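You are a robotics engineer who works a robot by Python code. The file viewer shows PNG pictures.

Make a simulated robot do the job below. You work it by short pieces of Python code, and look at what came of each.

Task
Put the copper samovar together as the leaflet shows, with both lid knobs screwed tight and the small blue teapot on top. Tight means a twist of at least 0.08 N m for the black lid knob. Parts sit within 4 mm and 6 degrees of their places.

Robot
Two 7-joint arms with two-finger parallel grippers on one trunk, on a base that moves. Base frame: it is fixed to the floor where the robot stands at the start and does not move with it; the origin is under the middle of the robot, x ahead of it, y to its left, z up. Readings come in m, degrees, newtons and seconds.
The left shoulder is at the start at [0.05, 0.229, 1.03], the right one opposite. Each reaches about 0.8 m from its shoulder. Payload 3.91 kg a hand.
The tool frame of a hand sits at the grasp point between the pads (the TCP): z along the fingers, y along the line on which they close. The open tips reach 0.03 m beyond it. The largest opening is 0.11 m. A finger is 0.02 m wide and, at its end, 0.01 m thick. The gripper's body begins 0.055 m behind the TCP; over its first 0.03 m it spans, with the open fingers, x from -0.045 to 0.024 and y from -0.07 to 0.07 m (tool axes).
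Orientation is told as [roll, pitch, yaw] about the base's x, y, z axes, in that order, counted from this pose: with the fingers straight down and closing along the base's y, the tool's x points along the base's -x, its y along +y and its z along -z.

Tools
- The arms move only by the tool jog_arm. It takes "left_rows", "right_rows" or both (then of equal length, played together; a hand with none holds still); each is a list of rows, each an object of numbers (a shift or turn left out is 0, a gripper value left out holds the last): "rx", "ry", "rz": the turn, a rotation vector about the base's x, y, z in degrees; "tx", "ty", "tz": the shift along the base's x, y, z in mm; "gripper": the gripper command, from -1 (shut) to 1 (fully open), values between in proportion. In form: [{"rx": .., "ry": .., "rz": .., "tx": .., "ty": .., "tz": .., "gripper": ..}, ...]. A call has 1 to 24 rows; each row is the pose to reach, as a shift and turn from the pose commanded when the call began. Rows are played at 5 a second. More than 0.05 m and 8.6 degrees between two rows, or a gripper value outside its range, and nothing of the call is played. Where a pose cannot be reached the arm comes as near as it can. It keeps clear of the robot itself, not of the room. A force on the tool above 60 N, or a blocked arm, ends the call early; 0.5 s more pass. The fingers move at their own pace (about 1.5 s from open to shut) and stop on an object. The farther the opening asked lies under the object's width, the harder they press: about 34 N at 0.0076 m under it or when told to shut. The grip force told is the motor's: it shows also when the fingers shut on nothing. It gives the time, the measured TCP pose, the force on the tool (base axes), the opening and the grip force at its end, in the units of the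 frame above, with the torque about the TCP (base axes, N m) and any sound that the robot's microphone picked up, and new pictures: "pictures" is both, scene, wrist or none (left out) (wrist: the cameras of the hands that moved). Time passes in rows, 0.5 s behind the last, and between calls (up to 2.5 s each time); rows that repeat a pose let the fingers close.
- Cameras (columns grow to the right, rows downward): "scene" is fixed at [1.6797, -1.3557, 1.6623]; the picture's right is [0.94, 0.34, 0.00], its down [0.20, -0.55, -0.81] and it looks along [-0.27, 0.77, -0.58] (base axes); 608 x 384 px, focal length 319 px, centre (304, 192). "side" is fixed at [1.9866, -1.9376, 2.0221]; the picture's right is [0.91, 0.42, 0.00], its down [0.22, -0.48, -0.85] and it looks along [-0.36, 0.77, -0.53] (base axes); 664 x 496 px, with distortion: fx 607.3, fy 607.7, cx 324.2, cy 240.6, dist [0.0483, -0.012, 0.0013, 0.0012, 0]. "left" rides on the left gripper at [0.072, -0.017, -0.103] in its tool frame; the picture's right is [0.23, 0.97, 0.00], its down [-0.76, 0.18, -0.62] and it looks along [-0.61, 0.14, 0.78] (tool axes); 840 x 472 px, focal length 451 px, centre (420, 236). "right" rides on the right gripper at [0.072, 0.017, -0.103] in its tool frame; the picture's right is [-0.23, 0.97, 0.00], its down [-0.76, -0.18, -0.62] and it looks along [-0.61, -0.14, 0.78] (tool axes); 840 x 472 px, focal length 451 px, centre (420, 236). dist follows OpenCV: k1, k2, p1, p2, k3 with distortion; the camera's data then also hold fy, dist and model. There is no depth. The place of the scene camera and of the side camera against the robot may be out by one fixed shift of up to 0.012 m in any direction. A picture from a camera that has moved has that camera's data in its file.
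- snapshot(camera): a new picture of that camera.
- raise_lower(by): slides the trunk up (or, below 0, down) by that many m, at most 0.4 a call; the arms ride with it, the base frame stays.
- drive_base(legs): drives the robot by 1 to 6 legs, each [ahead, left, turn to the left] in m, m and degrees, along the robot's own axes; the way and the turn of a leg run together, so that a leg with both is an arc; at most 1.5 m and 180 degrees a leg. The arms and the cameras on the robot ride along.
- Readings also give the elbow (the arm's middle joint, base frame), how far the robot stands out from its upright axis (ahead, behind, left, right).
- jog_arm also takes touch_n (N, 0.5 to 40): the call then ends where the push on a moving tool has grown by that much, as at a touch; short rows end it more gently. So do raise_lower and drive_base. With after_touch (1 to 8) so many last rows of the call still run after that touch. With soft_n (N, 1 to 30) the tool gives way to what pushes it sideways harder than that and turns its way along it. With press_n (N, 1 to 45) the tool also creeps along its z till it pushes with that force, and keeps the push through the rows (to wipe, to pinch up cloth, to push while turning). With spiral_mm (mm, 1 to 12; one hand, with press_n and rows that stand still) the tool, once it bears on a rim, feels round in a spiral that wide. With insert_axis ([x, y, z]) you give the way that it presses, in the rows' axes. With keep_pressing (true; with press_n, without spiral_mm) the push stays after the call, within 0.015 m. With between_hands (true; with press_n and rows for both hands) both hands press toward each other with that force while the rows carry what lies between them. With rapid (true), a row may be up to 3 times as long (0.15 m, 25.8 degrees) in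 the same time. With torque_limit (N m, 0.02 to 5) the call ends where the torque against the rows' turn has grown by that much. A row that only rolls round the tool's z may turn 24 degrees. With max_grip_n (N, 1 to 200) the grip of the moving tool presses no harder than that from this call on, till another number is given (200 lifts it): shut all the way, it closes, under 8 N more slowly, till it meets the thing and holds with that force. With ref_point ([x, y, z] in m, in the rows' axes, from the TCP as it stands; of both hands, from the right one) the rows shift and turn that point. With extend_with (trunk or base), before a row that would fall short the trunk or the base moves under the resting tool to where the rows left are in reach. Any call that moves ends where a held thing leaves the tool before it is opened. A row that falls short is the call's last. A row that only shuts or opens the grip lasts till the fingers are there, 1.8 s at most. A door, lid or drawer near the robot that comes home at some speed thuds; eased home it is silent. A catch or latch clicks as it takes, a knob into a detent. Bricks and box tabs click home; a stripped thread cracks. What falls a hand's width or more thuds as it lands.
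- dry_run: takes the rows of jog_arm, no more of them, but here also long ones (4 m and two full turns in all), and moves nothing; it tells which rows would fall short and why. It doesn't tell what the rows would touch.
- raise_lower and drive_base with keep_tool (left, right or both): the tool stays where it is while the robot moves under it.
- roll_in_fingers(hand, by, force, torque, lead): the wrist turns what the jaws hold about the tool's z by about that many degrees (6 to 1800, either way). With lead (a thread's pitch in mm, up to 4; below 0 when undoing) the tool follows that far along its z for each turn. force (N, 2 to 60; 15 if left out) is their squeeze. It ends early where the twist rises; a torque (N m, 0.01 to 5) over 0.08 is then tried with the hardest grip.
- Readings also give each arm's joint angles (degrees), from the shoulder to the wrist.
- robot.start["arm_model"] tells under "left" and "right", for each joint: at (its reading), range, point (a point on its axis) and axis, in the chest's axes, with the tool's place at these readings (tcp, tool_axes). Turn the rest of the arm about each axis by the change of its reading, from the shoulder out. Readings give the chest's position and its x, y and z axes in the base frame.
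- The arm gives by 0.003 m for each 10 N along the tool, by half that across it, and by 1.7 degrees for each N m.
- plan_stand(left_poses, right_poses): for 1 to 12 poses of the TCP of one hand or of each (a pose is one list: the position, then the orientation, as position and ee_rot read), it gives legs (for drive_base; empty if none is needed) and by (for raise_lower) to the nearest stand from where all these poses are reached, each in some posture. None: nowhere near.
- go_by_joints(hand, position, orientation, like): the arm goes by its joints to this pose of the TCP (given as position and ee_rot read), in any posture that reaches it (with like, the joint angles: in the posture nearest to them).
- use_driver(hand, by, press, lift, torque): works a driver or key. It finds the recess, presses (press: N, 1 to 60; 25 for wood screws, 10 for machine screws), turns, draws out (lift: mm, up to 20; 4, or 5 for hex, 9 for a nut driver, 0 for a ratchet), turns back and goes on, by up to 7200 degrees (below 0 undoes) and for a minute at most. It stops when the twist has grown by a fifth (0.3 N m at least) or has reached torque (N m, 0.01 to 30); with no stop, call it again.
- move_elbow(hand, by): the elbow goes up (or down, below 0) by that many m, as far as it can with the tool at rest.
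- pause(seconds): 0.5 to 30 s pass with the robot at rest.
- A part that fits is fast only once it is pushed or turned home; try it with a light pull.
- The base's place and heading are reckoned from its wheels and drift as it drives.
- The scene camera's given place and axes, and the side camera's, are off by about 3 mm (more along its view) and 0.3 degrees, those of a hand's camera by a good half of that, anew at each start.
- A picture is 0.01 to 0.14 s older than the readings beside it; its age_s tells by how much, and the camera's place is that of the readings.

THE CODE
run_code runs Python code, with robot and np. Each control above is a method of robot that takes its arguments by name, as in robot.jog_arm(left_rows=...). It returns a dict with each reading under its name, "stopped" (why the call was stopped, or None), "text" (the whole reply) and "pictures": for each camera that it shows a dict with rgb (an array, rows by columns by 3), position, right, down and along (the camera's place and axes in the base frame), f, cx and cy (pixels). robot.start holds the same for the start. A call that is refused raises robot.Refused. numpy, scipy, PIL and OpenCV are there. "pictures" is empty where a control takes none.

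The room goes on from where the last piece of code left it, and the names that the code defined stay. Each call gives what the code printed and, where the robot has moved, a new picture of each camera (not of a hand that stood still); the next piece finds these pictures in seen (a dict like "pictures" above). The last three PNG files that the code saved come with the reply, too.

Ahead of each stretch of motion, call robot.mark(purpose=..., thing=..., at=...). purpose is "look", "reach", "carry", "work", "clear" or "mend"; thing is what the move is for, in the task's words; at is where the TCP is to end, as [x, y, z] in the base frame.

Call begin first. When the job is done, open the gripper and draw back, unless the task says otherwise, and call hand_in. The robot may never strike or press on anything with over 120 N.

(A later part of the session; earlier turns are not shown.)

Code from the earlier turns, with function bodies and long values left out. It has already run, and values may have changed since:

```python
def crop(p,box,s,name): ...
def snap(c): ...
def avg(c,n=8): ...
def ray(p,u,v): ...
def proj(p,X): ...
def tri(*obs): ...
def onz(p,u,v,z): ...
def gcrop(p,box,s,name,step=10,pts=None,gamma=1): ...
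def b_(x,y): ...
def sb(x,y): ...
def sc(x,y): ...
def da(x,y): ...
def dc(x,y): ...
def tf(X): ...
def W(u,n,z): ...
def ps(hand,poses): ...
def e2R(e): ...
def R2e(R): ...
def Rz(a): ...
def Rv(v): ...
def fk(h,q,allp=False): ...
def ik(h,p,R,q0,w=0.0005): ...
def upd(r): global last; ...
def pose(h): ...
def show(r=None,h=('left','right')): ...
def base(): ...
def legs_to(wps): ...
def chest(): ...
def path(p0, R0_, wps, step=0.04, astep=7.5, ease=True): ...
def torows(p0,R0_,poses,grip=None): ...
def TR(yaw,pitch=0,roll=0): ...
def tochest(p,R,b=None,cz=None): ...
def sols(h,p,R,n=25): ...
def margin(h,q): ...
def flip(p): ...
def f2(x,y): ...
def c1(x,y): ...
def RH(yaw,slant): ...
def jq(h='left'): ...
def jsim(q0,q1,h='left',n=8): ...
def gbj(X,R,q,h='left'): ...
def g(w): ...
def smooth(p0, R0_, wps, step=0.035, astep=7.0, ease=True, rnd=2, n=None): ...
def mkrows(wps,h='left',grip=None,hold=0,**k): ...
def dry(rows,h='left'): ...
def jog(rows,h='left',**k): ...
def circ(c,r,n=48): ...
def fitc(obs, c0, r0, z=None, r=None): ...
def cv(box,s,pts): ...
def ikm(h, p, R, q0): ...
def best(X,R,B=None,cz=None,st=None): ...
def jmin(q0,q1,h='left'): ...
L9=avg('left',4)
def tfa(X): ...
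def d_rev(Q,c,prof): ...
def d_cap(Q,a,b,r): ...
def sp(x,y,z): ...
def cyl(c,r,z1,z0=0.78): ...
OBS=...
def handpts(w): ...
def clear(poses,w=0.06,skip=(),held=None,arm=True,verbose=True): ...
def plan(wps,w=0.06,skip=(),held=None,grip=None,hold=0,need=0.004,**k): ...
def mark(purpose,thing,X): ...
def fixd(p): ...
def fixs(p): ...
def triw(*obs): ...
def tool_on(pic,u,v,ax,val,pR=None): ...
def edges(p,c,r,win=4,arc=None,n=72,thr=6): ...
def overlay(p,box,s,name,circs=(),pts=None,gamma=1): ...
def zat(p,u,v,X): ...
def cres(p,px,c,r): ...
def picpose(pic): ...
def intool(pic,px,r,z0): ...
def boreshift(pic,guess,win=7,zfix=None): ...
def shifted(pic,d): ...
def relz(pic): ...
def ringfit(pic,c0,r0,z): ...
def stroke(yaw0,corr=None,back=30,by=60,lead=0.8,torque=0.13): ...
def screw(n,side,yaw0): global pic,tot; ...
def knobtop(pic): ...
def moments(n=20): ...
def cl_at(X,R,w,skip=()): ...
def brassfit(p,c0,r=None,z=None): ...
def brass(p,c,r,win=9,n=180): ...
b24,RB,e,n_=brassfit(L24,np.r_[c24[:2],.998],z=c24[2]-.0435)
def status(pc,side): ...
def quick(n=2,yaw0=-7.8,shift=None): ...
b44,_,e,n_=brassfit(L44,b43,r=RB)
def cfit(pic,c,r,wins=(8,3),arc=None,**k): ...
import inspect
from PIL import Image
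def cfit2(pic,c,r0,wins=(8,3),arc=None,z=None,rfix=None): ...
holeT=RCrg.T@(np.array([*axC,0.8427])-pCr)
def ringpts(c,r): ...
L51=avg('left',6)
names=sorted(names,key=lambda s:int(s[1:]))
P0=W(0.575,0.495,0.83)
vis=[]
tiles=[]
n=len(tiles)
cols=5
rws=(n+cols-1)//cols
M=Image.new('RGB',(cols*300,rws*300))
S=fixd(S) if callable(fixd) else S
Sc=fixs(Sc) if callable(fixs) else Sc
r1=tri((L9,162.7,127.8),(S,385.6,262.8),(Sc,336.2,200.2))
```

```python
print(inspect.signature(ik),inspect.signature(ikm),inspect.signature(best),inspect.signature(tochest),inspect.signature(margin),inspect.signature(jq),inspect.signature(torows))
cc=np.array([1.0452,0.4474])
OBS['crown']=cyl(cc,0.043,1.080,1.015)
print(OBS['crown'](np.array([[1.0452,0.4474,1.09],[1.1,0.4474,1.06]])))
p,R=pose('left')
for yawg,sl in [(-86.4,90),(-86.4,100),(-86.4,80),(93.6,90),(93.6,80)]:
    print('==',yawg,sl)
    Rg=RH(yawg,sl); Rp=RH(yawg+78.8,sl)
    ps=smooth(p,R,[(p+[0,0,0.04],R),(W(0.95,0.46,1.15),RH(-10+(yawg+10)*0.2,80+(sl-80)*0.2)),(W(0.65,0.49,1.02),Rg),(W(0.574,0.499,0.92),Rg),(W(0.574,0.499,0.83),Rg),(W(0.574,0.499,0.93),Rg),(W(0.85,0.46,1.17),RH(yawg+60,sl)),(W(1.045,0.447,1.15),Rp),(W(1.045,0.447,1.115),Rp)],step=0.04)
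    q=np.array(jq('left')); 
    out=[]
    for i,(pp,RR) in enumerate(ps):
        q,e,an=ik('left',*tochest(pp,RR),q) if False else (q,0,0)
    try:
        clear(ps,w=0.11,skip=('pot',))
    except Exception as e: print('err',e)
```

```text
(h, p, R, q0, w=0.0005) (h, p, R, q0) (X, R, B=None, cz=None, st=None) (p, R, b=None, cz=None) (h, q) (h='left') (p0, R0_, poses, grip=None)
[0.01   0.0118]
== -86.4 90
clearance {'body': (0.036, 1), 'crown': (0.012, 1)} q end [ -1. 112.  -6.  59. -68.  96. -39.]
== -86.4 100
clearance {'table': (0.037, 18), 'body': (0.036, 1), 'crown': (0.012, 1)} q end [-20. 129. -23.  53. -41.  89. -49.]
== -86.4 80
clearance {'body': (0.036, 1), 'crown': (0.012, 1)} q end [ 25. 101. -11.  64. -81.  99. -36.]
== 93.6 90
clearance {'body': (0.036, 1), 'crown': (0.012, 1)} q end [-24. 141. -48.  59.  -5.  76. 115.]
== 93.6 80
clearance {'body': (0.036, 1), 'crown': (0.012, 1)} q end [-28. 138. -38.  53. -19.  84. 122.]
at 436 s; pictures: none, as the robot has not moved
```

```python
am=robot.start['arm_model']['left']
print([j['range'] for j in (am['joints'] if 'joints' in am else am)] if True else '')
for yawg,sl in [(-86.4,90),(93.6,90)]:
    print('==',yawg,sl)
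    Rg=RH(yawg,sl); Rp=RH(yawg+78.8,sl)
    ps=smooth(p,R,[(p+[0,0,0.04],R),(W(0.95,0.46,1.15),RH(-10+(yawg+10)*0.2,80+(sl-80)*0.2)),(W(0.65,0.49,1.02),Rg),(W(0.574,0.499,0.92),Rg),(W(0.574,0.499,0.83),Rg),(W(0.574,0.499,0.93),Rg),(W(0.85,0.46,1.17),RH(yawg+60,sl)),(W(1.045,0.447,1.15),Rp),(W(1.045,0.447,1.115),Rp)],step=0.04)
    q=np.array(jq('left'))
    for i,(pp,RR) in enumerate(ps):
        q,e,an=ik('left',*tochest(pp,RR),q)
        if i%3==0: print(i,tf(pp),np.round(q),round(e,4),round(an,2),np.round(margin('left',q),1))
```

```text
Traceback (most recent call last):
  File "code113", line 2, in <module>
    print([j['range'] for j in (am['joints'] if 'joints' in am else am)] if True else '')
           ~^^^^^^^^^
TypeError: string indices must be integers, not 'str'
at 436 s; pictures: none, as the robot has not moved
```

```python
print({k:(v if k!='joints' else '') for k,v in am.items()}.keys())
try: print(am['range'])
except Exception as e: print(e)
for yawg,sl in [(-86.4,90),(93.6,90)]:
    print('==',yawg,sl)
    Rg=RH(yawg,sl); Rp=RH(yawg+78.8,sl)
    ps=smooth(p,R,[(p+[0,0,0.04],R),(W(0.95,0.46,1.15),RH(-10+(yawg+10)*0.2,80+(sl-80)*0.2)),(W(0.65,0.49,1.02),Rg),(W(0.574,0.499,0.92),Rg),(W(0.574,0.499,0.83),Rg),(W(0.574,0.499,0.93),Rg),(W(0.85,0.46,1.17),RH(yawg+60,sl)),(W(1.045,0.447,1.15),Rp),(W(1.045,0.447,1.115),Rp)],step=0.04)
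    q=np.array(jq('left'))
    for i,(pp,RR) in enumerate(ps):
        q,e,an=ik('left',*tochest(pp,RR),q)
        if i%3==0: print(i,tf(pp),np.round(q),round(e,4),round(an,2),np.round(margin('left',q),1))
```

```text
dict_keys(['at', 'range', 'point', 'axis', 'slides', 'tcp', 'tool_axes'])
[[-66.0, 170.0], [-23.0, 147.0], [-147.0, 147.0], [2.0, 144.0], [-164.0, 164.0], [-115.0, 115.0], [-172.0, 172.0]]
== -86.4 90
0 [1.043 0.448 1.109] [  9. 118. -26.  64. -51.  82. -46.] 0.0 0.0 29.1
3 [0.945 0.46  1.142] [ 28. 124. -43.  66. -52.  91. -70.] 0.0 0.0 23.4
6 [0.843 0.471 1.104] [ 46. 130. -63.  73. -56.  89. -98.] 0.0 0.0 17.2
9 [0.742 0.481 1.06 ] [  58.  136.  -79.   74.  -63.   86. -129.] 0.0 0.0 11.2
12 [0.643 0.491 1.006] [  69.  140.  -92.   69.  -69.   81. -158.] 0.0 0.0 7.2
15 [0.578 0.499 0.909] [  83.  138. -108.   58.  -73.   74. -170.] 0.0 0.0 2.2
18 [0.579 0.498 0.915] [  92.  140.  -99.   59.  -88.   83. -167.] 0.0 0.0 4.9
21 [0.656 0.487 1.002] [  82.  140.  -86.   72.  -84.   91. -136.] 0.0 0.0 7.5
24 [0.745 0.475 1.079] [  72.  134.  -71.   77.  -79.   98. -104.] 0.0 0.0 12.8
27 [0.836 0.462 1.154] [ 57. 126. -51.  73. -75. 106. -75.] 0.0 0.0 9.3
30 [0.952 0.453 1.16 ] [ 34. 114. -28.  66. -75. 106. -51.] 0.0 0.0 9.0
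33 [1.045 0.447 1.129] [ -2. 113.  -4.  57. -67.  97. -40.] 0.0 0.0 17.6
== 93.6 90
0 [1.043 0.448 1.109] [  9. 118. -26.  64. -51.  82. -46.] 0.0 0.0 29.1
3 [0.964 0.458 1.144] [ 23. 127. -43.  70. -48.  83. -35.] 0.0 0.0 19.7
6 [0.887 0.466 1.123] [ 31. 134. -59.  76. -46.  78. -22.] 0.0 0.0 12.8
9 [0.814 0.474 1.091] [ 35. 139. -73.  79. -44.  72. -11.] 0.0 0.0 8.5
12 [0.74  0.481 1.059] [ 38. 140. -86.  78. -42.  69.  -1.] 0.0 0.0 6.9
15 [0.663 0.489 1.022] [ 42. 139. -99.  72. -39.  67.   8.] 0.0 0.0 8.4
18 [0.588 0.497 0.934] [  58.  133. -118.   61.  -40.   62.    2.] 0.0 0.0 14.1
21 [0.574 0.499 0.886] [  67.  130. -126.   56.  -41.   59.   -0.] 0.0 0.0 17.1
24 [0.633 0.491 0.981] [  46.  136. -108.   69.  -37.   63.   20.] 0.0 0.0 11.3
27 [0.72  0.478 1.057] [ 28. 140. -91.  77. -30.  66.  47.] 0.0 0.0 6.8
30 [0.808 0.466 1.133] [ 12. 145. -78.  75. -20.  74.  71.] 0.0 0.0 2.4
33 [0.915 0.456 1.163] [ -1. 144. -63.  69. -14.  78.  95.] 0.0 0.0 2.7
36 [1.03  0.448 1.148] [-21. 142. -50.  57.  -6.  81. 112.] 0.0 0.0 5.2
at 436 s; pictures: none, as the robot has not moved
```

```python
for yawg,sl in [(-86.4,100),(-86.4,105),(93.6,80),(93.6,85)]:
    print('==',yawg,sl)
    Rg=RH(yawg,sl); Rp=RH(yawg+78.8,sl)
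    wp=[(p+[0,0,0.04],R),(W(0.95,0.46,1.15),RH(-10+(yawg+10)*0.2,80+(sl-80)*0.2)),(W(0.65,0.49,1.02),Rg),(W(0.574,0.499,0.92),Rg),(W(0.574,0.499,0.83),Rg),(W(0.574,0.499,0.93),Rg),(W(0.88,0.46,1.15),RH(yawg+60,sl)),(W(1.045,0.447,1.14),Rp),(W(1.045,0.447,1.115),Rp)]
    ps=smooth(p,R,wp,step=0.04)
    q=np.array(jq('left')); ms=[]
    for i,(pp,RR) in enumerate(ps):
        q,e,an=ik('left',*tochest(pp,RR),q); ms.append(margin('left',q))
        if i%6==0 or i==len(ps)-1: print(i,tf(pp),np.round(q),round(e,4),round(an,2),np.round(margin('left',q),1))
    print('min margin',min(ms))
    ps=smooth(p,R,wp,n=24)
    rr=robot.dry_run(left_rows=torows(p,R,ps))
    print(rr['text'][:500])
```

```text
== -86.4 100
0 [1.043 0.448 1.109] [  9. 118. -26.  64. -51.  82. -46.] 0.0 0.0 29.1
6 [0.849 0.47  1.106] [ 43. 131. -62.  76. -59.  86. -94.] 0.0 0.0 15.8
12 [0.654 0.49  1.015] [  79.  145.  -85.   81.  -86.   82. -148.] 0.0 0.0 2.0
18 [0.575 0.499 0.897] [  85.  145. -107.   69.  -82.   63. -163.] 0.0 0.0 2.0
24 [0.741 0.478 1.05 ] [  52.  140.  -80.   87.  -70.   74. -106.] 0.0 0.0 7.0
30 [0.945 0.455 1.146] [ 12. 128. -38.  68. -56.  92. -59.] 0.0 0.0 18.7
34 [1.045 0.447 1.115] [-18. 126. -18.  53. -47.  91. -47.] 0.0 0.0 21.1
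min margin 2.0000000000000284
every row is in reach
== -86.4 105
0 [1.043 0.448 1.109] [  9. 118. -26.  64. -51.  82. -46.] 0.0 0.0 29.1
6 [0.85  0.47  1.107] [ 42. 132. -62.  78. -60.  84. -93.] 0.0 0.0 15.0
12 [0.657 0.489 1.018] [  99.  145.  -78.   86. -107.   94. -146.] 0.0 0.0 2.0
18 [0.574 0.499 0.894] [  76.  145. -114.   74.  -74.   49. -162.] 0.0 0.0 2.0
24 [0.74  0.478 1.049] [  35.  143.  -83.   91.  -60.   59. -107.] 0.0 0.0 3.9
30 [0.944 0.455 1.146] [ -3. 138. -46.  68. -39.  84. -67.] 0.0 0.0 8.8
34 [1.045 0.447 1.115] [-29. 135. -30.  50. -30.  89. -54.] 0.0 0.0 12.2
min margin 2.0000000000000284
every row is in reach
== 93.6 80
0 [1.043 0.448 1.109] [  9. 118. -26.  64. -51.  82. -46.] 0.0 0.0 29.1
6 [0.886 0.466 1.122] [ 33. 136. -61.  79. -46.  73. -21.] 0.0 0.0 10.9
12 [0.737 0.481 1.058] [ 39. 145. -87.  86. -45.  58.   2.] 0.0 0.0 2.4
18 [0.585 0.498 0.928] [  57.  138. -117.   72.  -45.   47.    7.] 0.0 0.0 8.5
24 [0.645 0.49  0.981] [  40.  140. -106.   82.  -41.   47.   29.] 0.0 0.0 7.2
30 [0.834 0.466 1.117] [  7. 145. -71.  81. -30.  67.  82.] 0.0 0.0 2.0
36 [1.045 0.447 1.129] [-30. 140. -43.  51. -12.  85. 118.] 0.0 0.0 6.5
37 [1.045 0.447 1.115] [-31. 140. -43.  53. -12.  83. 119.] 0.0 0.0 6.9
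min margin 2.0000000000000284
left hand would fall short: row 23, 24 (row 23: joint 6, 7 at its end (1 is at the shoulder); short by 0.007 m and 52.0 degrees; another posture of the arm reaches the last pose; with extend_with the robot looks for a place from which the rows are in reach)
== 93.6 85
0 [1.043 0.448 1.109] [  9. 118. -26.  64. -51.  82. -46.] 0.0 0.0 29.1
6 [0.886 0.466 1.122] [ 32. 135. -60.  78. -46.  75. -22.] 0.0 0.0 11.8
12 [0.737 0.481 1.058] [ 38. 142. -87.  82. -43.  64.   1.] 0.0 0.0 4.6
18 [0.585 0.498 0.929] [  57.  136. -118.   67.  -42.   54.    4.] 0.0 0.0 11.2
24 [0.645 0.49  0.981] [  42.  138. -106.   76.  -39.   55.   26.] 0.0 0.0 9.1
30 [0.834 0.466 1.117] [  7. 144. -74.  79. -23.  68.  76.] 0.0 0.0 2.6
36 [1.045 0.447 1.129] [-29. 142. -48.  54.  -5.  82. 115.] 0.0 0.0 5.1
37 [1.045 0.447 1.115] [-29. 142. -47.  56.  -5.  79. 115.] 0.0 0.0 5.5
min margin 2.0000000000000284
left hand would fall short: row 23, 24 (row 23: joint 6, 7 at its end (1 is at the shoulder); short by 0.006 m and 49.0 degrees; another posture of the arm reaches the last pose; with extend_with the robot looks for a place from which the rows are in reach)
at 436 s; pictures: scene, side
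```

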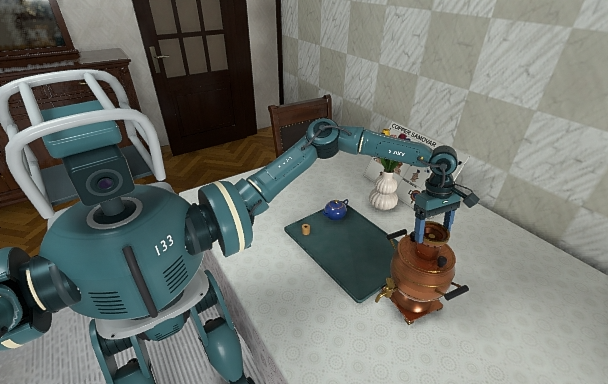

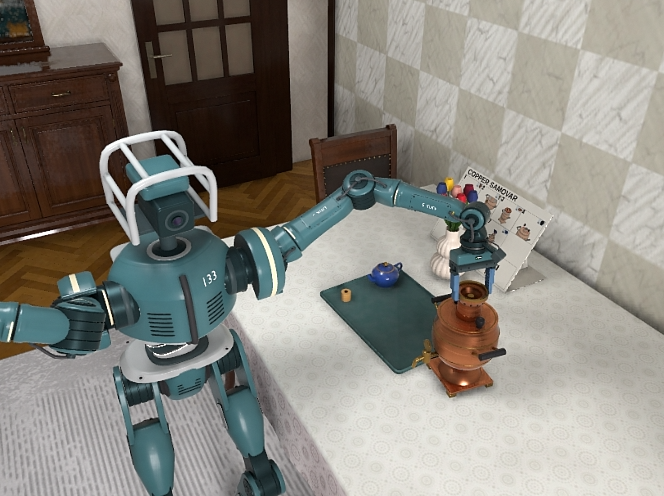

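```python
for yawg,sl in [(-86.4,90),(-66,90),(-66,85),(-66,80)]:
    print('==',yawg,sl)
    Rg=RH(yawg,sl); Rp=RH(yawg+78.8,sl)
    wp=[(p+[0,0,0.04],R),(W(0.95,0.46,1.14),RH(-10+(yawg+10)*0.2,80+(sl-80)*0.2)),(W(0.63,0.49,0.99),Rg),(W(0.574,0.499,0.92),Rg),(W(0.574,0.499,0.83),Rg),(W(0.574,0.499,0.93),Rg),(W(0.88,0.46,1.15),RH(yawg+60,sl)),(W(1.045,0.447,1.14),Rp),(W(1.045,0.447,1.115),Rp)]
    ps=smooth(p,R,wp,step=0.04)
    q=np.array(jq('left')); ms=[]
    for i,(pp,RR) in enumerate(ps):
        q,e,an=ik('left',*tochest(pp,RR),q); ms.append(margin('left',q))
        if i%4==0 or i==len(ps)-1: print(i,tf(pp),np.round(q),round(e,4),round(an,2),np.round(margin('left',q),1))
    print('min margin',min(ms))
    ps=smooth(p,R,wp,n=24)
    rr=robot.dry_run(left_rows=torows(p,R,ps))
    print(rr['text'][:500])
```

```text
== -86.4 90
0 [1.043 0.448 1.109] [  9. 118. -26.  64. -51.  82. -46.] 0.0 0.0 29.1
4 [0.908 0.464 1.12 ] [ 36. 126. -52.  70. -53.  89. -79.] 0.0 0.0 21.3
8 [0.768 0.477 1.055] [  55.  134.  -78.   76.  -60.   84. -118.] 0.0 0.0 12.7
12 [0.631 0.49  0.984] [  70.  140.  -96.   69.  -68.   78. -159.] 0.0 0.0 7.2
16 [0.574 0.499 0.858] [  99.  139. -106.   54.  -90.   78. -170.] 0.0005 0.21 2.0
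20 [0.647 0.49  0.983] [  84.  140.  -89.   71.  -85.   89. -141.] 0.0 0.0 7.4
24 [0.773 0.474 1.073] [ 72. 131. -71.  78. -79.  98. -98.] 0.0 0.0 15.5
28 [0.906 0.458 1.147] [ 52. 116. -41.  71. -79. 108. -61.] 0.0 0.0 7.5
32 [1.045 0.447 1.129] [ -2. 110.   1.  57. -72. 100. -39.] 0.0 0.0 15.1
33 [1.045 0.447 1.115] [ -0. 109.  -1.  59. -73.  99. -38.] 0.0 0.0 16.2
min margin 2.0000000000850946
every row is in reach
== -66 90
0 [1.043 0.448 1.109] [  9. 118. -26.  64. -51.  82. -46.] 0.0 0.0 29.1
4 [0.908 0.464 1.12 ] [ 35. 126. -53.  71. -52.  87. -73.] 0.0 0.0 20.5
8 [0.768 0.477 1.055] [  54.  135.  -78.   76.  -58.   82. -106.] 0.0 0.0 12.1
12 [0.631 0.49  0.984] [  68.  140.  -97.   69.  -66.   77. -140.] 0.0 0.0 7.4
16 [0.574 0.499 0.859] [  87.  135. -117.   54.  -71.   68. -152.] 0.0 0.0 11.7
20 [0.647 0.49  0.983] [  66.  139.  -97.   71.  -65.   76. -124.] 0.0 0.0 8.0
24 [0.773 0.474 1.073] [ 48. 137. -75.  78. -58.  81. -84.] 0.0 0.0 10.5
28 [0.906 0.458 1.147] [ 25. 132. -50.  71. -49.  88. -50.] 0.0 0.0 15.5
32 [1.045 0.447 1.129] [ -9. 127. -25.  57. -41.  86. -28.] 0.0 0.0 20.5
33 [1.045 0.447 1.115] [ -9. 126. -25.  59. -42.  84. -27.] 0.0 0.0 21.3
min margin 7.351373195232071
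every row is in reach
== -66 85
0 [1.043 0.448 1.109] [  9. 118. -26.  64. -51.  82. -46.] 0.0 0.0 29.1
4 [0.908 0.464 1.12 ] [ 36. 126. -53.  70. -51.  88. -74.] 0.0 0.0 20.8
8 [0.768 0.477 1.055] [  55.  134.  -79.   73.  -56.   84. -108.] 0.0 0.0 13.3
12 [0.631 0.49  0.984] [  69.  137.  -97.   63.  -63.   82. -143.] 0.0 0.0 10.1
16 [0.574 0.499 0.859] [  91.  132. -118.   46.  -68.   75. -157.] 0.0 0.0 15.1
20 [0.647 0.49  0.983] [  69.  137.  -97.   65.  -62.   81. -128.] 0.0 0.0 10.1
24 [0.773 0.474 1.073] [ 51. 136. -76.  76. -55.  83. -87.] 0.0 0.0 10.9
28 [0.906 0.458 1.147] [ 29. 132. -52.  72. -47.  85. -51.] 0.0 0.0 15.0
32 [1.045 0.447 1.129] [ -2. 126. -28.  62. -42.  81. -27.] 0.0 0.0 20.7
33 [1.045 0.447 1.115] [ -2. 126. -29.  63. -42.  79. -26.] 0.0 0.0 21.4
min margin 9.858250533579962
every row is in reach
== -66 80
0 [1.043 0.448 1.109] [  9. 118. -26.  64. -51.  82. -46.] 0.0 0.0 29.1
4 [0.908 0.464 1.12 ] [ 37. 126. -54.  69. -51.  88. -74.] 0.0 0.0 21.1
8 [0.768 0.477 1.055] [  56.  132.  -79.   70.  -54.   87. -109.] 0.0 0.0 14.5
12 [0.631 0.49  0.984] [  71.  134.  -98.   56.  -61.   88. -147.] 0.0 0.0 13.3
16 [0.574 0.499 0.859] [  95.  127. -120.   34.  -67.   82. -162.] 0.0 0.0 9.8
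20 [0.647 0.49  0.983] [  71.  135.  -97.   59.  -60.   86. -131.] 0.0 0.0 12.4
24 [0.773 0.474 1.073] [ 55. 135. -77.  73. -53.  85. -89.] 0.0 0.0 11.5
28 [0.906 0.458 1.147] [ 33. 132. -54.  73. -46.  83. -51.] 0.0 0.0 14.7
32 [1.045 0.447 1.129] [  4. 126. -31.  66. -42.  76. -26.] 0.0 0.0 21.0
33 [1.045 0.447 1.115] [  4. 125. -32.  67. -43.  74. -25.] 0.0 0.0 21.7
min margin 9.8198222886586
every row is in reach
at 436 s; pictures: scene, side
```

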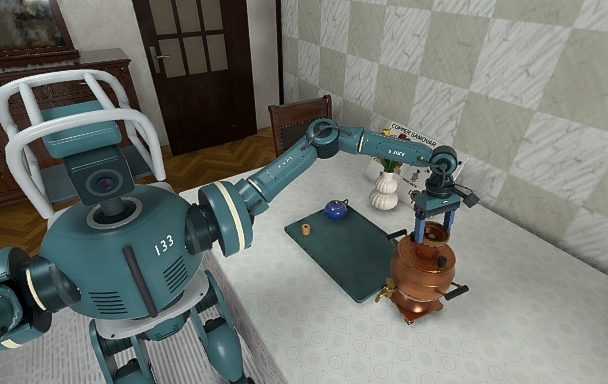

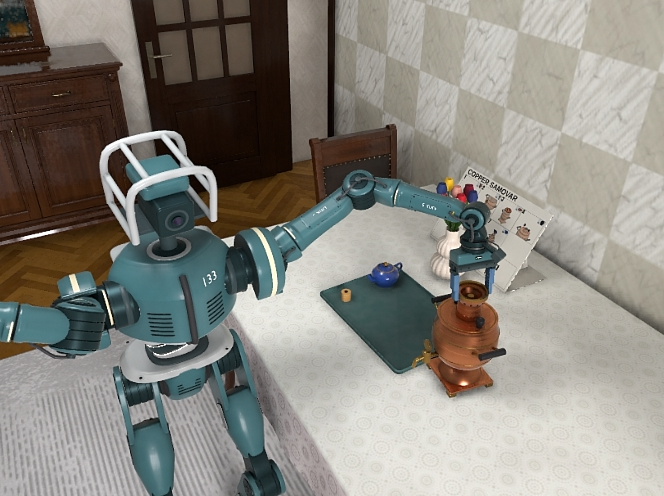

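```python
p,R=pose('left')
mark('work','crown',p-np.array([0,0,0.001]))
jog([dict(tz=-2),dict(tz=-3.5),dict(tz=-3.5)])
L52=avg('left',6)
b51=brassfit(L51,b44,r=RB); b52=brassfit(L52,b44,r=RB)
for P_,b in ((L51,b51),(L52,b52)):
    pp,RR=picpose(P_)
    hh=cfit2(P_,pp+RR@holeT,0.0273,wins=(3,2),rfix=0.0273)
    print(tfa(pp),'brass',tfa(b[0]),b[2:], 'hole',tfa(hh[0]),'rel',tfa(hh[0])-tfa(b[0]))
```

```text
t 436.7 stopped: None | base [1.1316, -1.0017, -37.3] chest z 1.1535
  left [1.7994, -0.6467, 1.0896] [0.0, 10.1, 132.3] F [0.8, -0.9, 5.0] M [-0.06, 0.06, -0.02] w 0.0842 27.7 q [10.5, 116.7, -29.0, 65.8, -51.7, 79.3, -45.8]
  extra {"left joints allow a turn about the tool's z of": [130.0, -260.0]}
  table frame [1.043 0.448 1.09 ]
[[1.0417 0.4486 1.0897]] brass [[1.0417 0.4507 0.9884]] (np.float64(0.12995921299682212), 10) hole [[1.045  0.4487 1.0737]] rel [[ 0.0033 -0.002   0.0853]]
[[1.0427 0.4483 1.088 ]] brass [[1.0446 0.4473 0.9971]] (np.float64(0.20624420129130913), 7) hole [[1.0461 0.4484 1.072 ]] rel [[0.0016 0.0011 0.0749]]
at 437 s; pictures: scene, side
```

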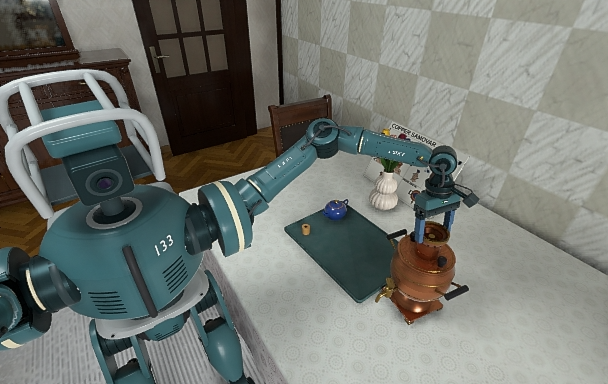

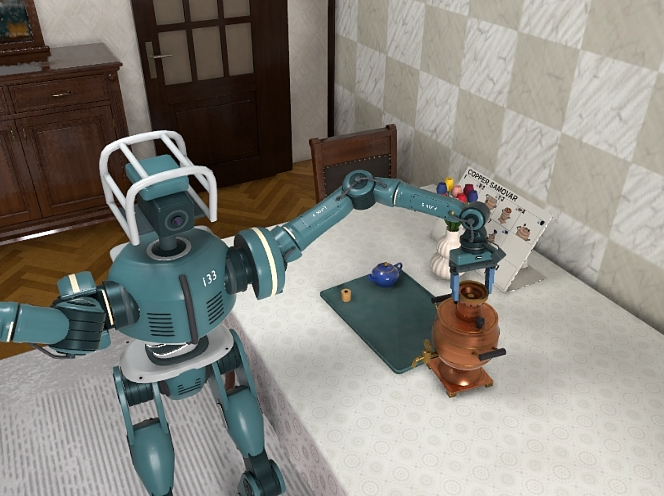

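```python
p,R=pose('left')
mark('clear','crown',p+np.array([0,0,0.045]))
jog([dict(tz=2,gripper=1),dict(tz=2.5),dict(tz=3),dict(tz=10),dict(tz=28),dict(tz=48)])
L53=avg('left',6)
Image.fromarray(np.clip(L53['rgb'],0,255).astype(np.uint8)).save('L53.png')
```

```text
t 438.4 stopped: None | base [1.1316, -1.0017, -37.3] chest z 1.1534
  left [1.7995, -0.646, 1.1348] [0.0, 10.1, 132.3] F [0.8, -0.1, -0.1] M [0.02, -0.01, -0.01] w 0.1101 0.1 q [7.3, 119.3, -23.3, 60.9, -50.1, 85.4, -47.0]
  extra {"left joints allow a turn about the tool's z of": [130.0, -250.0]}
  table frame [1.043 0.448 1.135]
at 438 s; pictures: scene, left, side, L53.png
```

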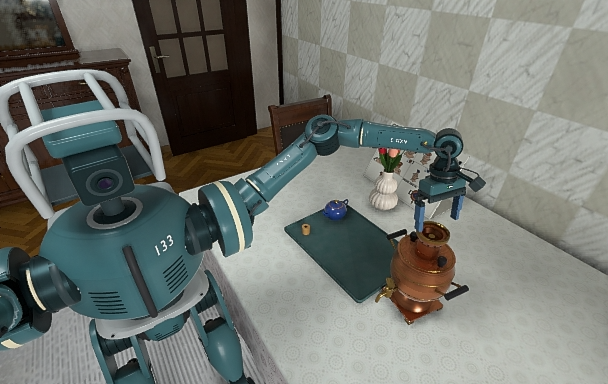

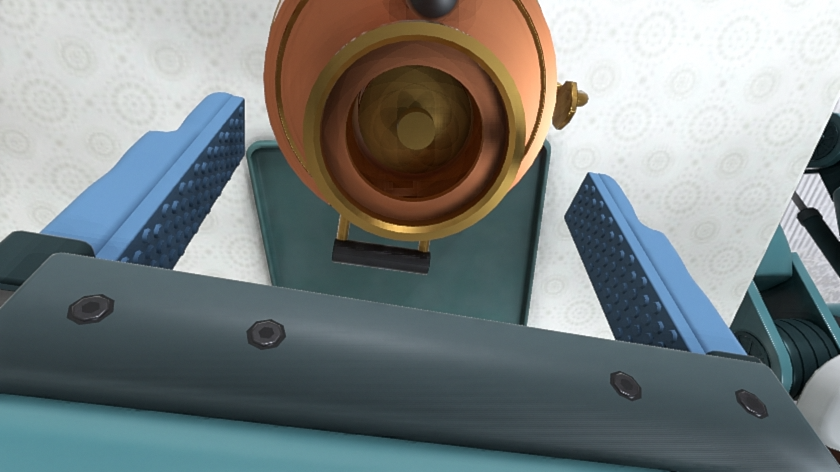

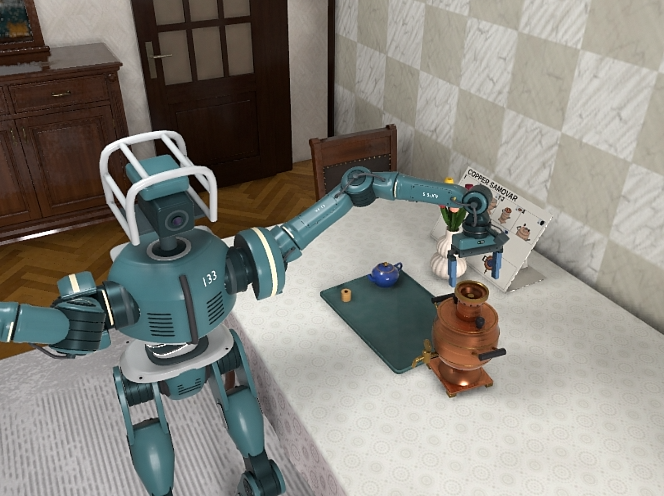

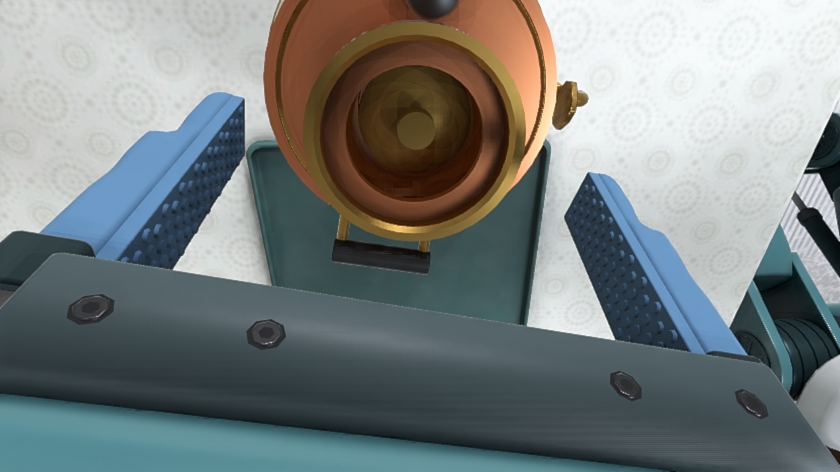

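```python
pp,RR=picpose(L53)
c0=W(1.0455,0.448,1.0793)
rg=cfit2(L53,c0,0.0427,wins=(5,2),rfix=0.0427); print('ring',tfa(rg[0]),rg[2])
rg2=cfit2(L53,c0,0.0427,wins=(5,2),z=1.0793); print('ring z',tfa(rg2[0]),rg2[1:])
hh=cfit2(L53,W(1.0455,0.448,1.073),0.0273,wins=(4,2),rfix=0.0273); print('hole',tfa(hh[0]),hh[2])
b53=brassfit(L53,b44,r=RB); print('brass',tfa(b53[0]),b53[1:])
b53z=brassfit(L53,b44,r=RB,z=0.9978); print('brass',tfa(b53z[0]),b53z[1:])
gcrop(L53,(300,190,470,290),6,'a.png',step=10,gamma=0.6)
overlay(L53,(240,0,600,260),3,'ov.png',circs=[(rg[0],0.0427),(hh[0],0.0273),(b53[0],RB)],gamma=0.7)
p,R=pose('left')
yawg,sl=-68,85
Rg=RH(yawg,sl)
Xh=W(0.574,0.499,0.83)-Rg[:,2]*0.085
wps=[(W(0.96,0.452,1.14),RH(-20,81)),(W(0.66,0.48,1.02),RH(-58,84)),(Xh-Rg[:,2]*0.03,Rg),(Xh,Rg)]
rows=plan(wps=wps,w=0.11,skip=())
print(len(rows),tfa(Xh))
```

```text
ring [[1.0454 0.45   1.0799]] 0.6224293709131589
ring z [[1.0452 0.45   1.0793]] (np.float64(0.04286384329818905), np.float64(0.6224293732914447))
hole [[1.046  0.4501 1.0741]] 0.46171833194850886
brass [[1.0456 0.4467 1.0072]] (np.float64(0.07143473640471236), np.float64(2.2467542666042988), 31)
brass [[1.0444 0.4491 0.9978]] (np.float64(0.07143473640471236), np.float64(0.2934802961287815), 28)
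clearance {'pot': (0.019, 18), 'crown': (0.027, 1)} q end [  83.  132. -109.   46.  -67.   81. -159.]
18 rows: every row is in reach
18 [[0.5712 0.5059 0.9147]]
at 438 s; pictures: scene, side, a.png, ov.png
```

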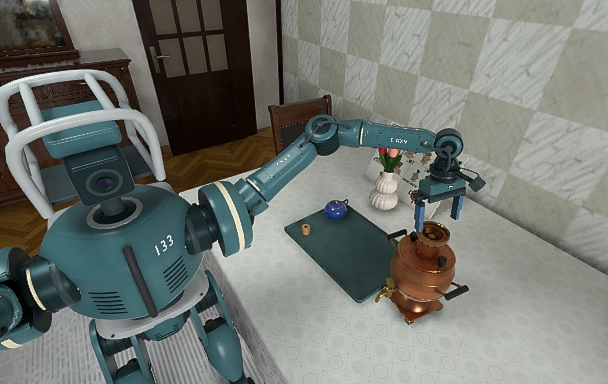

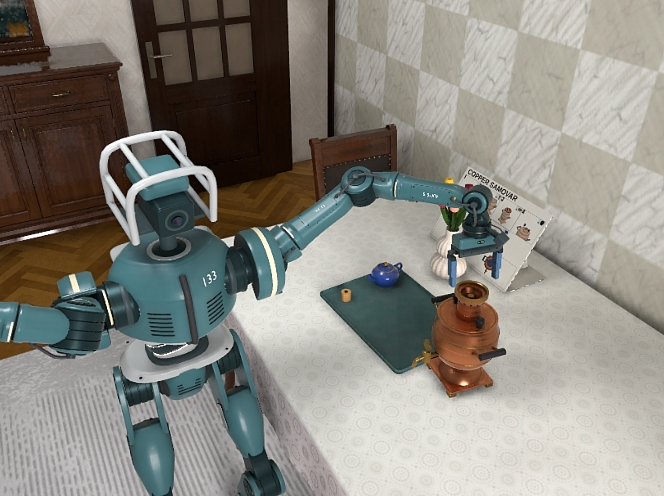

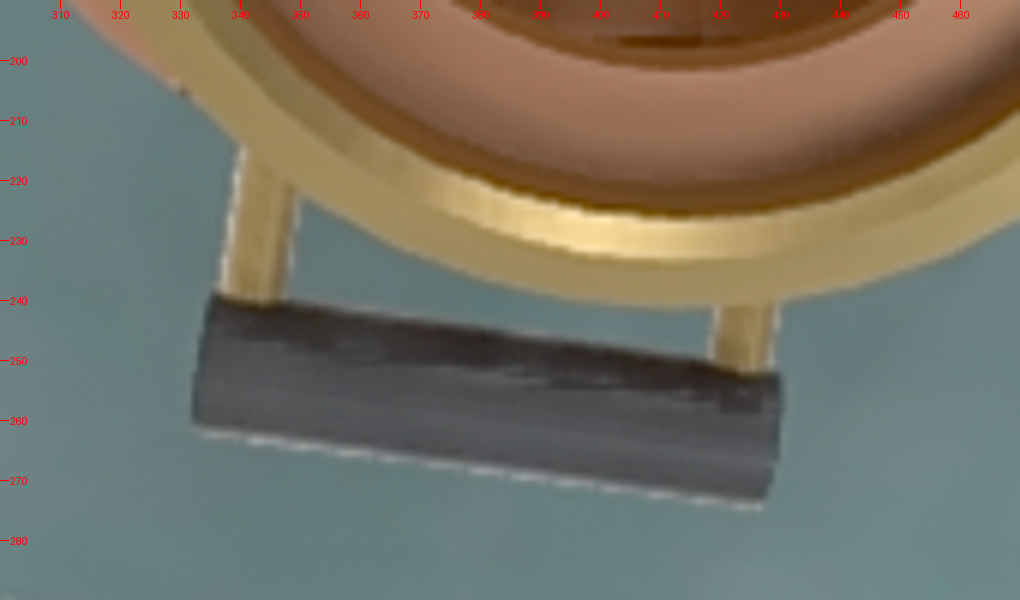

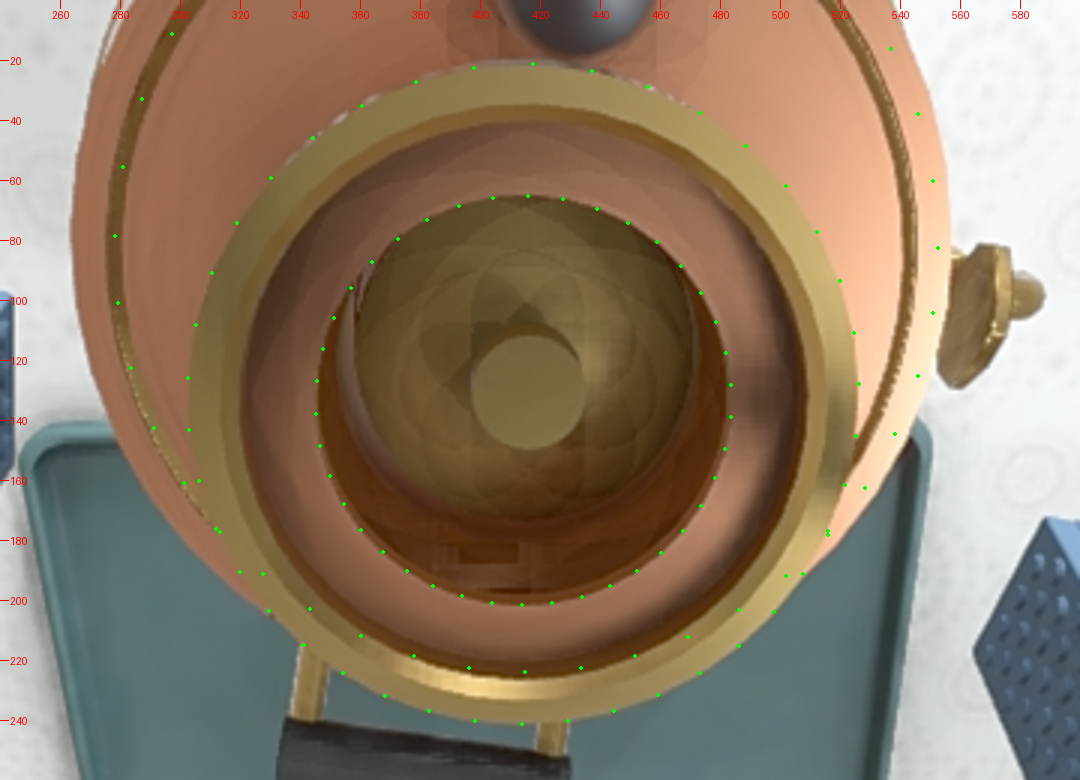

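```python
for z in (0.96,0.975):
    for A_,B_ in (((333,261),(427,274)),((335,239.5),(430,252.5))):
        a_=tfa(onz(L53,*A_,z))[0]; b_=tfa(onz(L53,*B_,z))[0]
        print(z,a_,b_,'heading of handle axis',np.degrees(np.arctan2(*(a_-b_)[[1,0]]))-90, 'mid',np.degrees(np.arctan2(*(np.array([1.0444,0.4491])-(a_+b_)[:2]/2)[::-1])))
crel=np.array([0.001,0.001])
mark('reach','teapot',W(0.574,0.499,0.83))
jog(rows)
L54=avg('left',6)
Image.fromarray(np.clip(L54['rgb'],0,255).astype(np.uint8)).save('L54.png')
```

```text
0.96 [0.9174 0.502  0.96  ] [0.9074 0.4311 0.96  ] heading of handle axis -8.081958773599851 mid -7.517407391542478
0.96 [0.9358 0.4997 0.96  ] [0.9265 0.4299 0.96  ] heading of handle axis -7.585165421912123 mid -7.90867655343964
0.975 [0.9268 0.4997 0.975 ] [0.9172 0.4325 0.975 ] heading of handle axis -8.081958773599894 mid -7.895228601940555
0.975 [0.9442 0.4976 0.975 ] [0.9354 0.4314 0.975 ] heading of handle axis -7.585165421911995 mid -8.360109288256655
t 442.4 stopped: None | base [1.1316, -1.0017, -37.3] chest z 1.1534
  left [1.4596, -0.313, 0.9148] [0.1, 4.9, 74.6] F [0.0, -0.2, 0.8] M [-0.02, 0.01, 0.02] w 0.1101 0.0 q [83.3, 132.7, -109.5, 46.2, -67.5, 80.5, -158.4]
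  extra {"left joints allow a turn about the tool's z of": [10.0, -350.0]}
  table frame [0.57  0.505 0.915]
at 442 s; pictures: scene, left, side, L54.png
```

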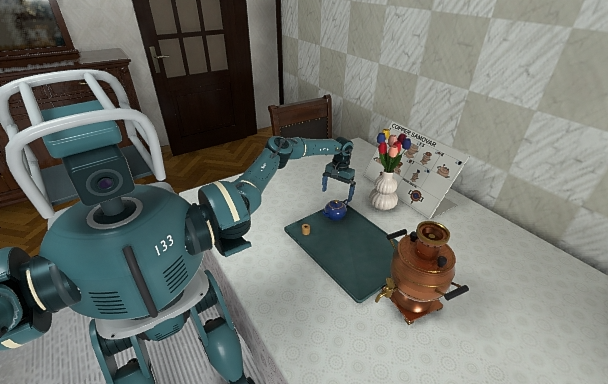

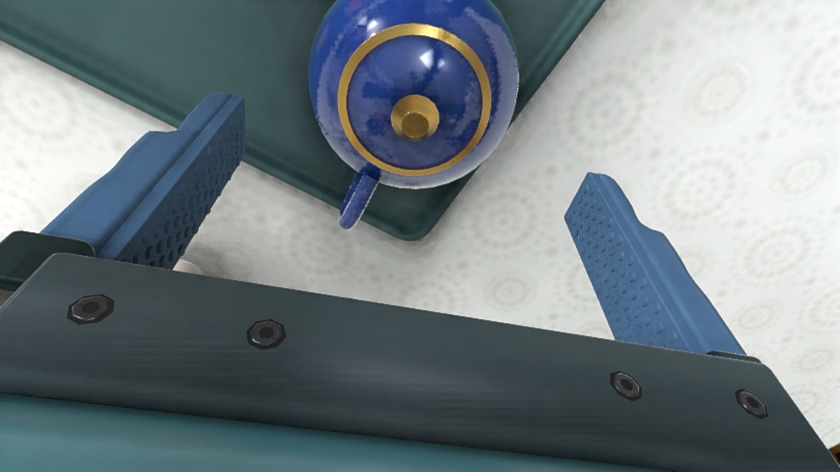

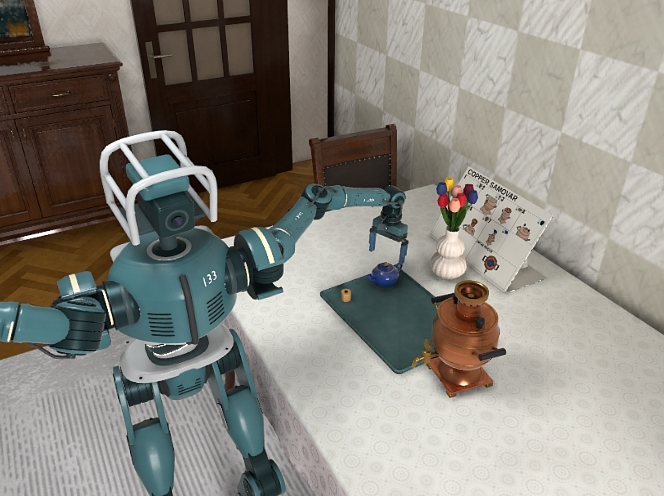

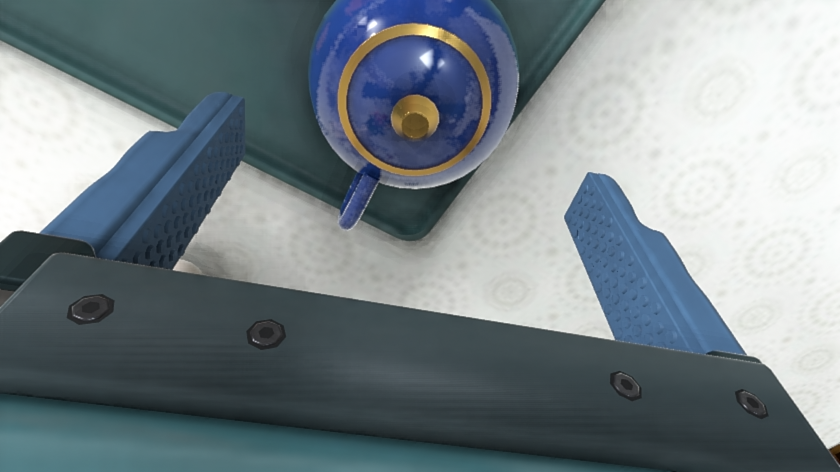

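```python
gcrop(L54,(295,0,535,240),4,'a.png',step=10,gamma=0.6)
r1=tri((L54,414.5,124),(L9,162.7,127.8),(S,385.6,262.8)); print(r1,tfa(r1[0]))
for z in (0.838,0.842,0.846):
    c=onz(L54,415,99,z)
    o=cfit2(L54,c,0.0305,wins=(4,2),z=z)
    print(z,tfa(o[0]),o[1:])
for z in (0.86,0.864,0.868): print(z,tfa(onz(L54,414.5,124,z)))
for z in (0.81,0.815,0.82,0.825):
    c=W(0.574,0.499,z)
    o=cfit2(L54,c,0.046,wins=(8,3),z=z)
    print('body',z,tfa(o[0]),o[1:])
```

```text
(array([ 1.459 , -0.3206,  0.8628]), [array([ 4. , -1.4]), array([ 1.3, -0.3]), array([ 0.3, -0.1])]) [[0.5742 0.4983 0.8628]]
0.838 [[0.5751 0.4989 0.838 ]] (np.float64(0.030392097249366565), np.float64(0.9746001271067527))
0.842 [[0.5761 0.4975 0.842 ]] (np.float64(0.030213308010610628), np.float64(0.9418588897956618))
0.846 [[0.5774 0.4958 0.846 ]] (np.float64(0.03032401723898787), np.float64(0.9648021872804563))
0.86 [[0.5745 0.5004 0.86  ]]
0.864 [[0.5754 0.4992 0.864 ]]
0.868 [[0.5762 0.498  0.868 ]]
body 0.81 [[0.5762 0.4967 0.81  ]] (np.float64(0.04608497583436719), np.float64(1.3836183728738471))
body 0.815 [[0.5734 0.5018 0.815 ]] (np.float64(0.0477292210916378), np.float64(1.1010112525850013))
body 0.82 [[0.5735 0.5016 0.82  ]] (np.float64(0.04624949420357513), np.float64(0.9797174257986946))
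body 0.825 [[0.5743 0.5002 0.825 ]] (np.float64(0.04516291632414904), np.float64(1.0526863709568397))
at 442 s; pictures: a.png
```

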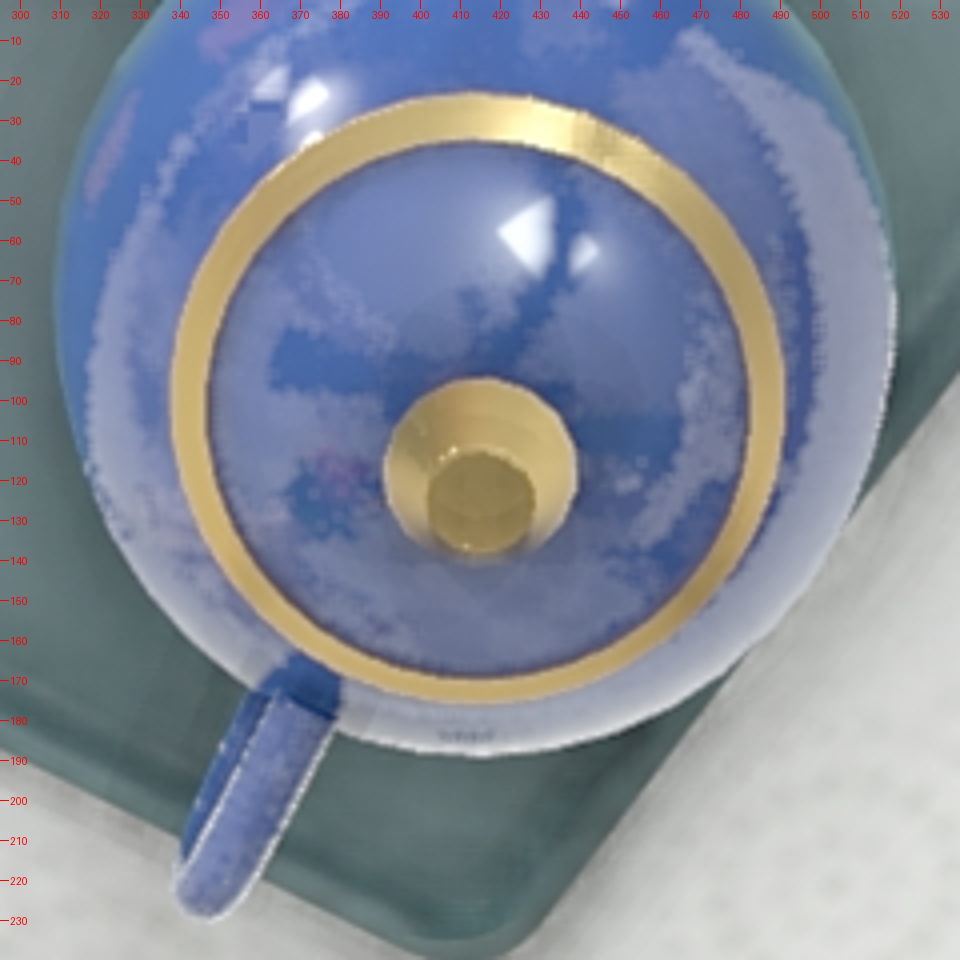

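```python
from scipy.ndimage import map_coordinates
def goldedges(pic,c2,rlo,rhi,n=120):
    G=pic['rgb'][...,0].astype(float)-pic['rgb'][...,2].astype(float)
    inn,out=[],[]
    for t in np.linspace(0,2*np.pi,n,endpoint=False):
        rr=np.arange(rlo,rhi,0.25)
        u=c2[0]+rr*np.cos(t); v=c2[1]+rr*np.sin(t)
        if u.min()<1 or v.min()<1 or u.max()>838 or v.max()>470: continue
        g_=map_coordinates(G,[v,u],order=1)
        k=g_.argmax()
        if g_[k]<25: continue
        lo=g_[:k+1].min(); hi=g_[k:].min()
        if lo>-5 or hi>-5: continue
        t1=(lo+g_[k])/2; t2=(hi+g_[k])/2
        i=k
        while i>0 and g_[i]>t1: i-=1
        j=k
        while j<len(rr)-1 and g_[j]>t2: j+=1
        inn.append((u[i]+0.125*np.cos(t),v[i]+0.125*np.sin(t))); out.append((u[j]-0.125*np.cos(t),v[j]-0.125*np.sin(t)))
    return inn,out
inn,out=goldedges(L54,(414,99.5),58,86)
print(len(inn))
for z in (0.836,0.840,0.844):
    print(z,[ (tfa(o[0]),round(o[1],4),round(o[2],2)) for o in (fitc([(L54,inn)],W(0.575,0.499,z),0.028,z=z),fitc([(L54,out)],W(0.575,0.499,z),0.031,z=z))])
i9,o9=goldedges(L9,(179,125.5),40,66)
for nm,a1,a2 in (('inner',inn,i9),('outer',out,o9)):
    o=fitc([(L54,a1),(L9,a2)],W(0.575,0.499,0.84),0.03); print(nm,tfa(o[0]),o[1:])
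for z in (0.835,0.84,0.845):
    a_=tfa(onz(L54,370.5,177,z))[0]; b_=tfa(onz(L54,347,224,z))[0]
    print(z,a_,b_,np.degrees(np.arctan2(*(b_-a_)[[1,0]])), np.degrees(np.arctan2(*(b_[:2]-[0.5752,0.499])[::-1])),np.degrees(np.arctan2(*(a_[:2]-[0.5752,0.499])[::-1])))
```

```text
120
0.836 [(array([[0.5735, 0.5016, 0.836 ]]), np.float64(0.0281), np.float64(0.15)), (array([[0.5738, 0.5012, 0.836 ]]), np.float64(0.0317), np.float64(0.19))]
0.84 [(array([[0.5742, 0.5006, 0.84  ]]), np.float64(0.0275), np.float64(0.15)), (array([[0.5746, 0.5002, 0.84  ]]), np.float64(0.031), np.float64(0.19))]
0.844 [(array([[0.575 , 0.4996, 0.844 ]]), np.float64(0.0269), np.float64(0.15)), (array([[0.5754, 0.4992, 0.844 ]]), np.float64(0.0304), np.float64(0.19))]
inner [[0.5758 0.4984 0.8485]] (np.float64(0.026289095139188406), np.float64(0.32002323608374617))
outer [[0.5759 0.4984 0.847 ]] (np.float64(0.0299228614607266), np.float64(0.29247709513297515))
0.835 [0.5714 0.5397 0.835 ] [0.5674 0.5678 0.835 ] 98.05639341851246 96.48487613201965 95.39230769624697
0.84 [0.5724 0.5374 0.84  ] [0.5685 0.5647 0.84  ] 98.0563934185122 95.82508268554864 94.22149274844159
0.845 [0.5734 0.535  0.845 ] [0.5696 0.5617 0.845 ] 98.05639341851249 95.09880332770801 92.89585017712521
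at 442 s; pictures: none, as the robot has not moved
```

```python
Pc=W(0.5757,0.4986,0.82)
for v in (272,274,276,287.8,262): print(v,zat(S,385.4,v,Pc))
# silhouette fit with an ellipsoid-like body of revolution
from scipy.optimize import least_squares
sil54=[(308.5,65),(311,100),(322,127),(340,150),(400,187),(420,189),(450,183),(480,166),(505,135),(518.5,85),(512,40),(492,1),(336,1),(316,35)]
sil9=[(112.5,112),(120,83),(140,63),(200,49.5),(230,62),(260,91),(273.5,130),(195,199),(170,193),(140,175),(120,148)]
silS=[(371.8,273),(399.1,274.5),(385,287.8),(379,286.2),(393,285),(397,280.5)]
def res(x):
    u0,n0,z0,a_,b_=x; C=W(u0,n0,z0); D=np.array([1/a_,1/a_,1/b_]); r=[]
    for pic,pts,wt in ((L54,sil54,1),(L9,sil9,1),(S,silS,0.5)):
        for u,v in pts:
            o,d=ray(pic,u,v); o2=(o-C)*D; d2=d*D; d2/=np.linalg.norm(d2)
            r.append(wt*(np.linalg.norm(o2-(o2@d2)*d2)-1)*a_*1000)
    return r
sol=least_squares(res,[0.5757,0.4986,0.818,0.046,0.035]); print(sol.x,np.round(sol.fun,1))
print(tri((L54,418,240),(S,400.5,268.8)))
print([tf(onz(L54,u,v,z)) for z in (0.79,0.80) for u,v in ((605,0),(520,118),(432,232))])
```

```text
272 0.8252031748708624
274 0.8169164479699329
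276 0.8085956018444234
287.8 0.758798219596601
262 0.8661313353623865
[0.5755 0.4981 0.8171 0.0455 0.0465] [ 0.7  0.5 -0.3 -1.4  0.   0.5  0.5  0.7  0.3 -0.3 -0.4  0.4  0.6  0.5 -0.4  0.2 -0.2  0.7 -0.2 -0.9 -0.5  0.  -0.3 -0.3 -0.6  0.3  0.4  0.3  0.4 -0.4 -0.4]
(array([ 1.4677, -0.1918,  0.756 ]), [array([-6.4,  5.1]), array([-1.6,  0.6])])
[array([0.521, 0.422, 0.79 ]), array([0.516, 0.486, 0.79 ]), array([0.511, 0.571, 0.79 ]), array([0.525, 0.424, 0.8  ]), array([0.52 , 0.485, 0.8  ]), array([0.516, 0.566, 0.8  ])]
at 442 s; pictures: none, as the robot has not moved
```

```python
p,R=pose('left')
Cb=W(0.5757,0.4985,0.817)
Xg=Cb-R[:,2]*0.019
d=(Xg-p)*1000
print(d,tfa(Xg))
rows=[dict(tx=d[0]*k,ty=d[1]*k,tz=d[2]*k,gripper=1) for k in (0.15,0.4,0.65,0.85,0.96,1.0)]
rows+= [dict(tx=d[0],ty=d[1],tz=d[2],gripper=-1) for i in range(4)]
mark('reach','teapot',Xg)
jog(rows,max_grip_n=25)
L55=avg('left',6)
Image.fromarray(np.clip(L55['rgb'],0,255).astype(np.uint8)).save('L55.png')
```

```text
[  1.1415  -6.7483 -78.8695] [[0.5751 0.5    0.8359]]
t 445.6 stopped: None | base [1.1316, -1.0017, -37.3] chest z 1.1534
  left [1.4626, -0.3198, 0.8366] [0.2, 4.9, 74.6] F [-0.5, -0.9, -0.2] M [0.02, 0.01, -0.02] w 0.0907 20.5 q [95.4, 130.6, -121.3, 42.6, -69.8, 73.8, -159.1]
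  extra {'left_mean force': [-0.52, 0.19, -0.1], 'right_mean force': [0.12, 0.04, -0.29], "left joints allow a turn about the tool's z of": [10.0, -340.0]}
  table frame [0.577 0.501 0.837]
at 446 s; pictures: scene, left, side, L55.png
```

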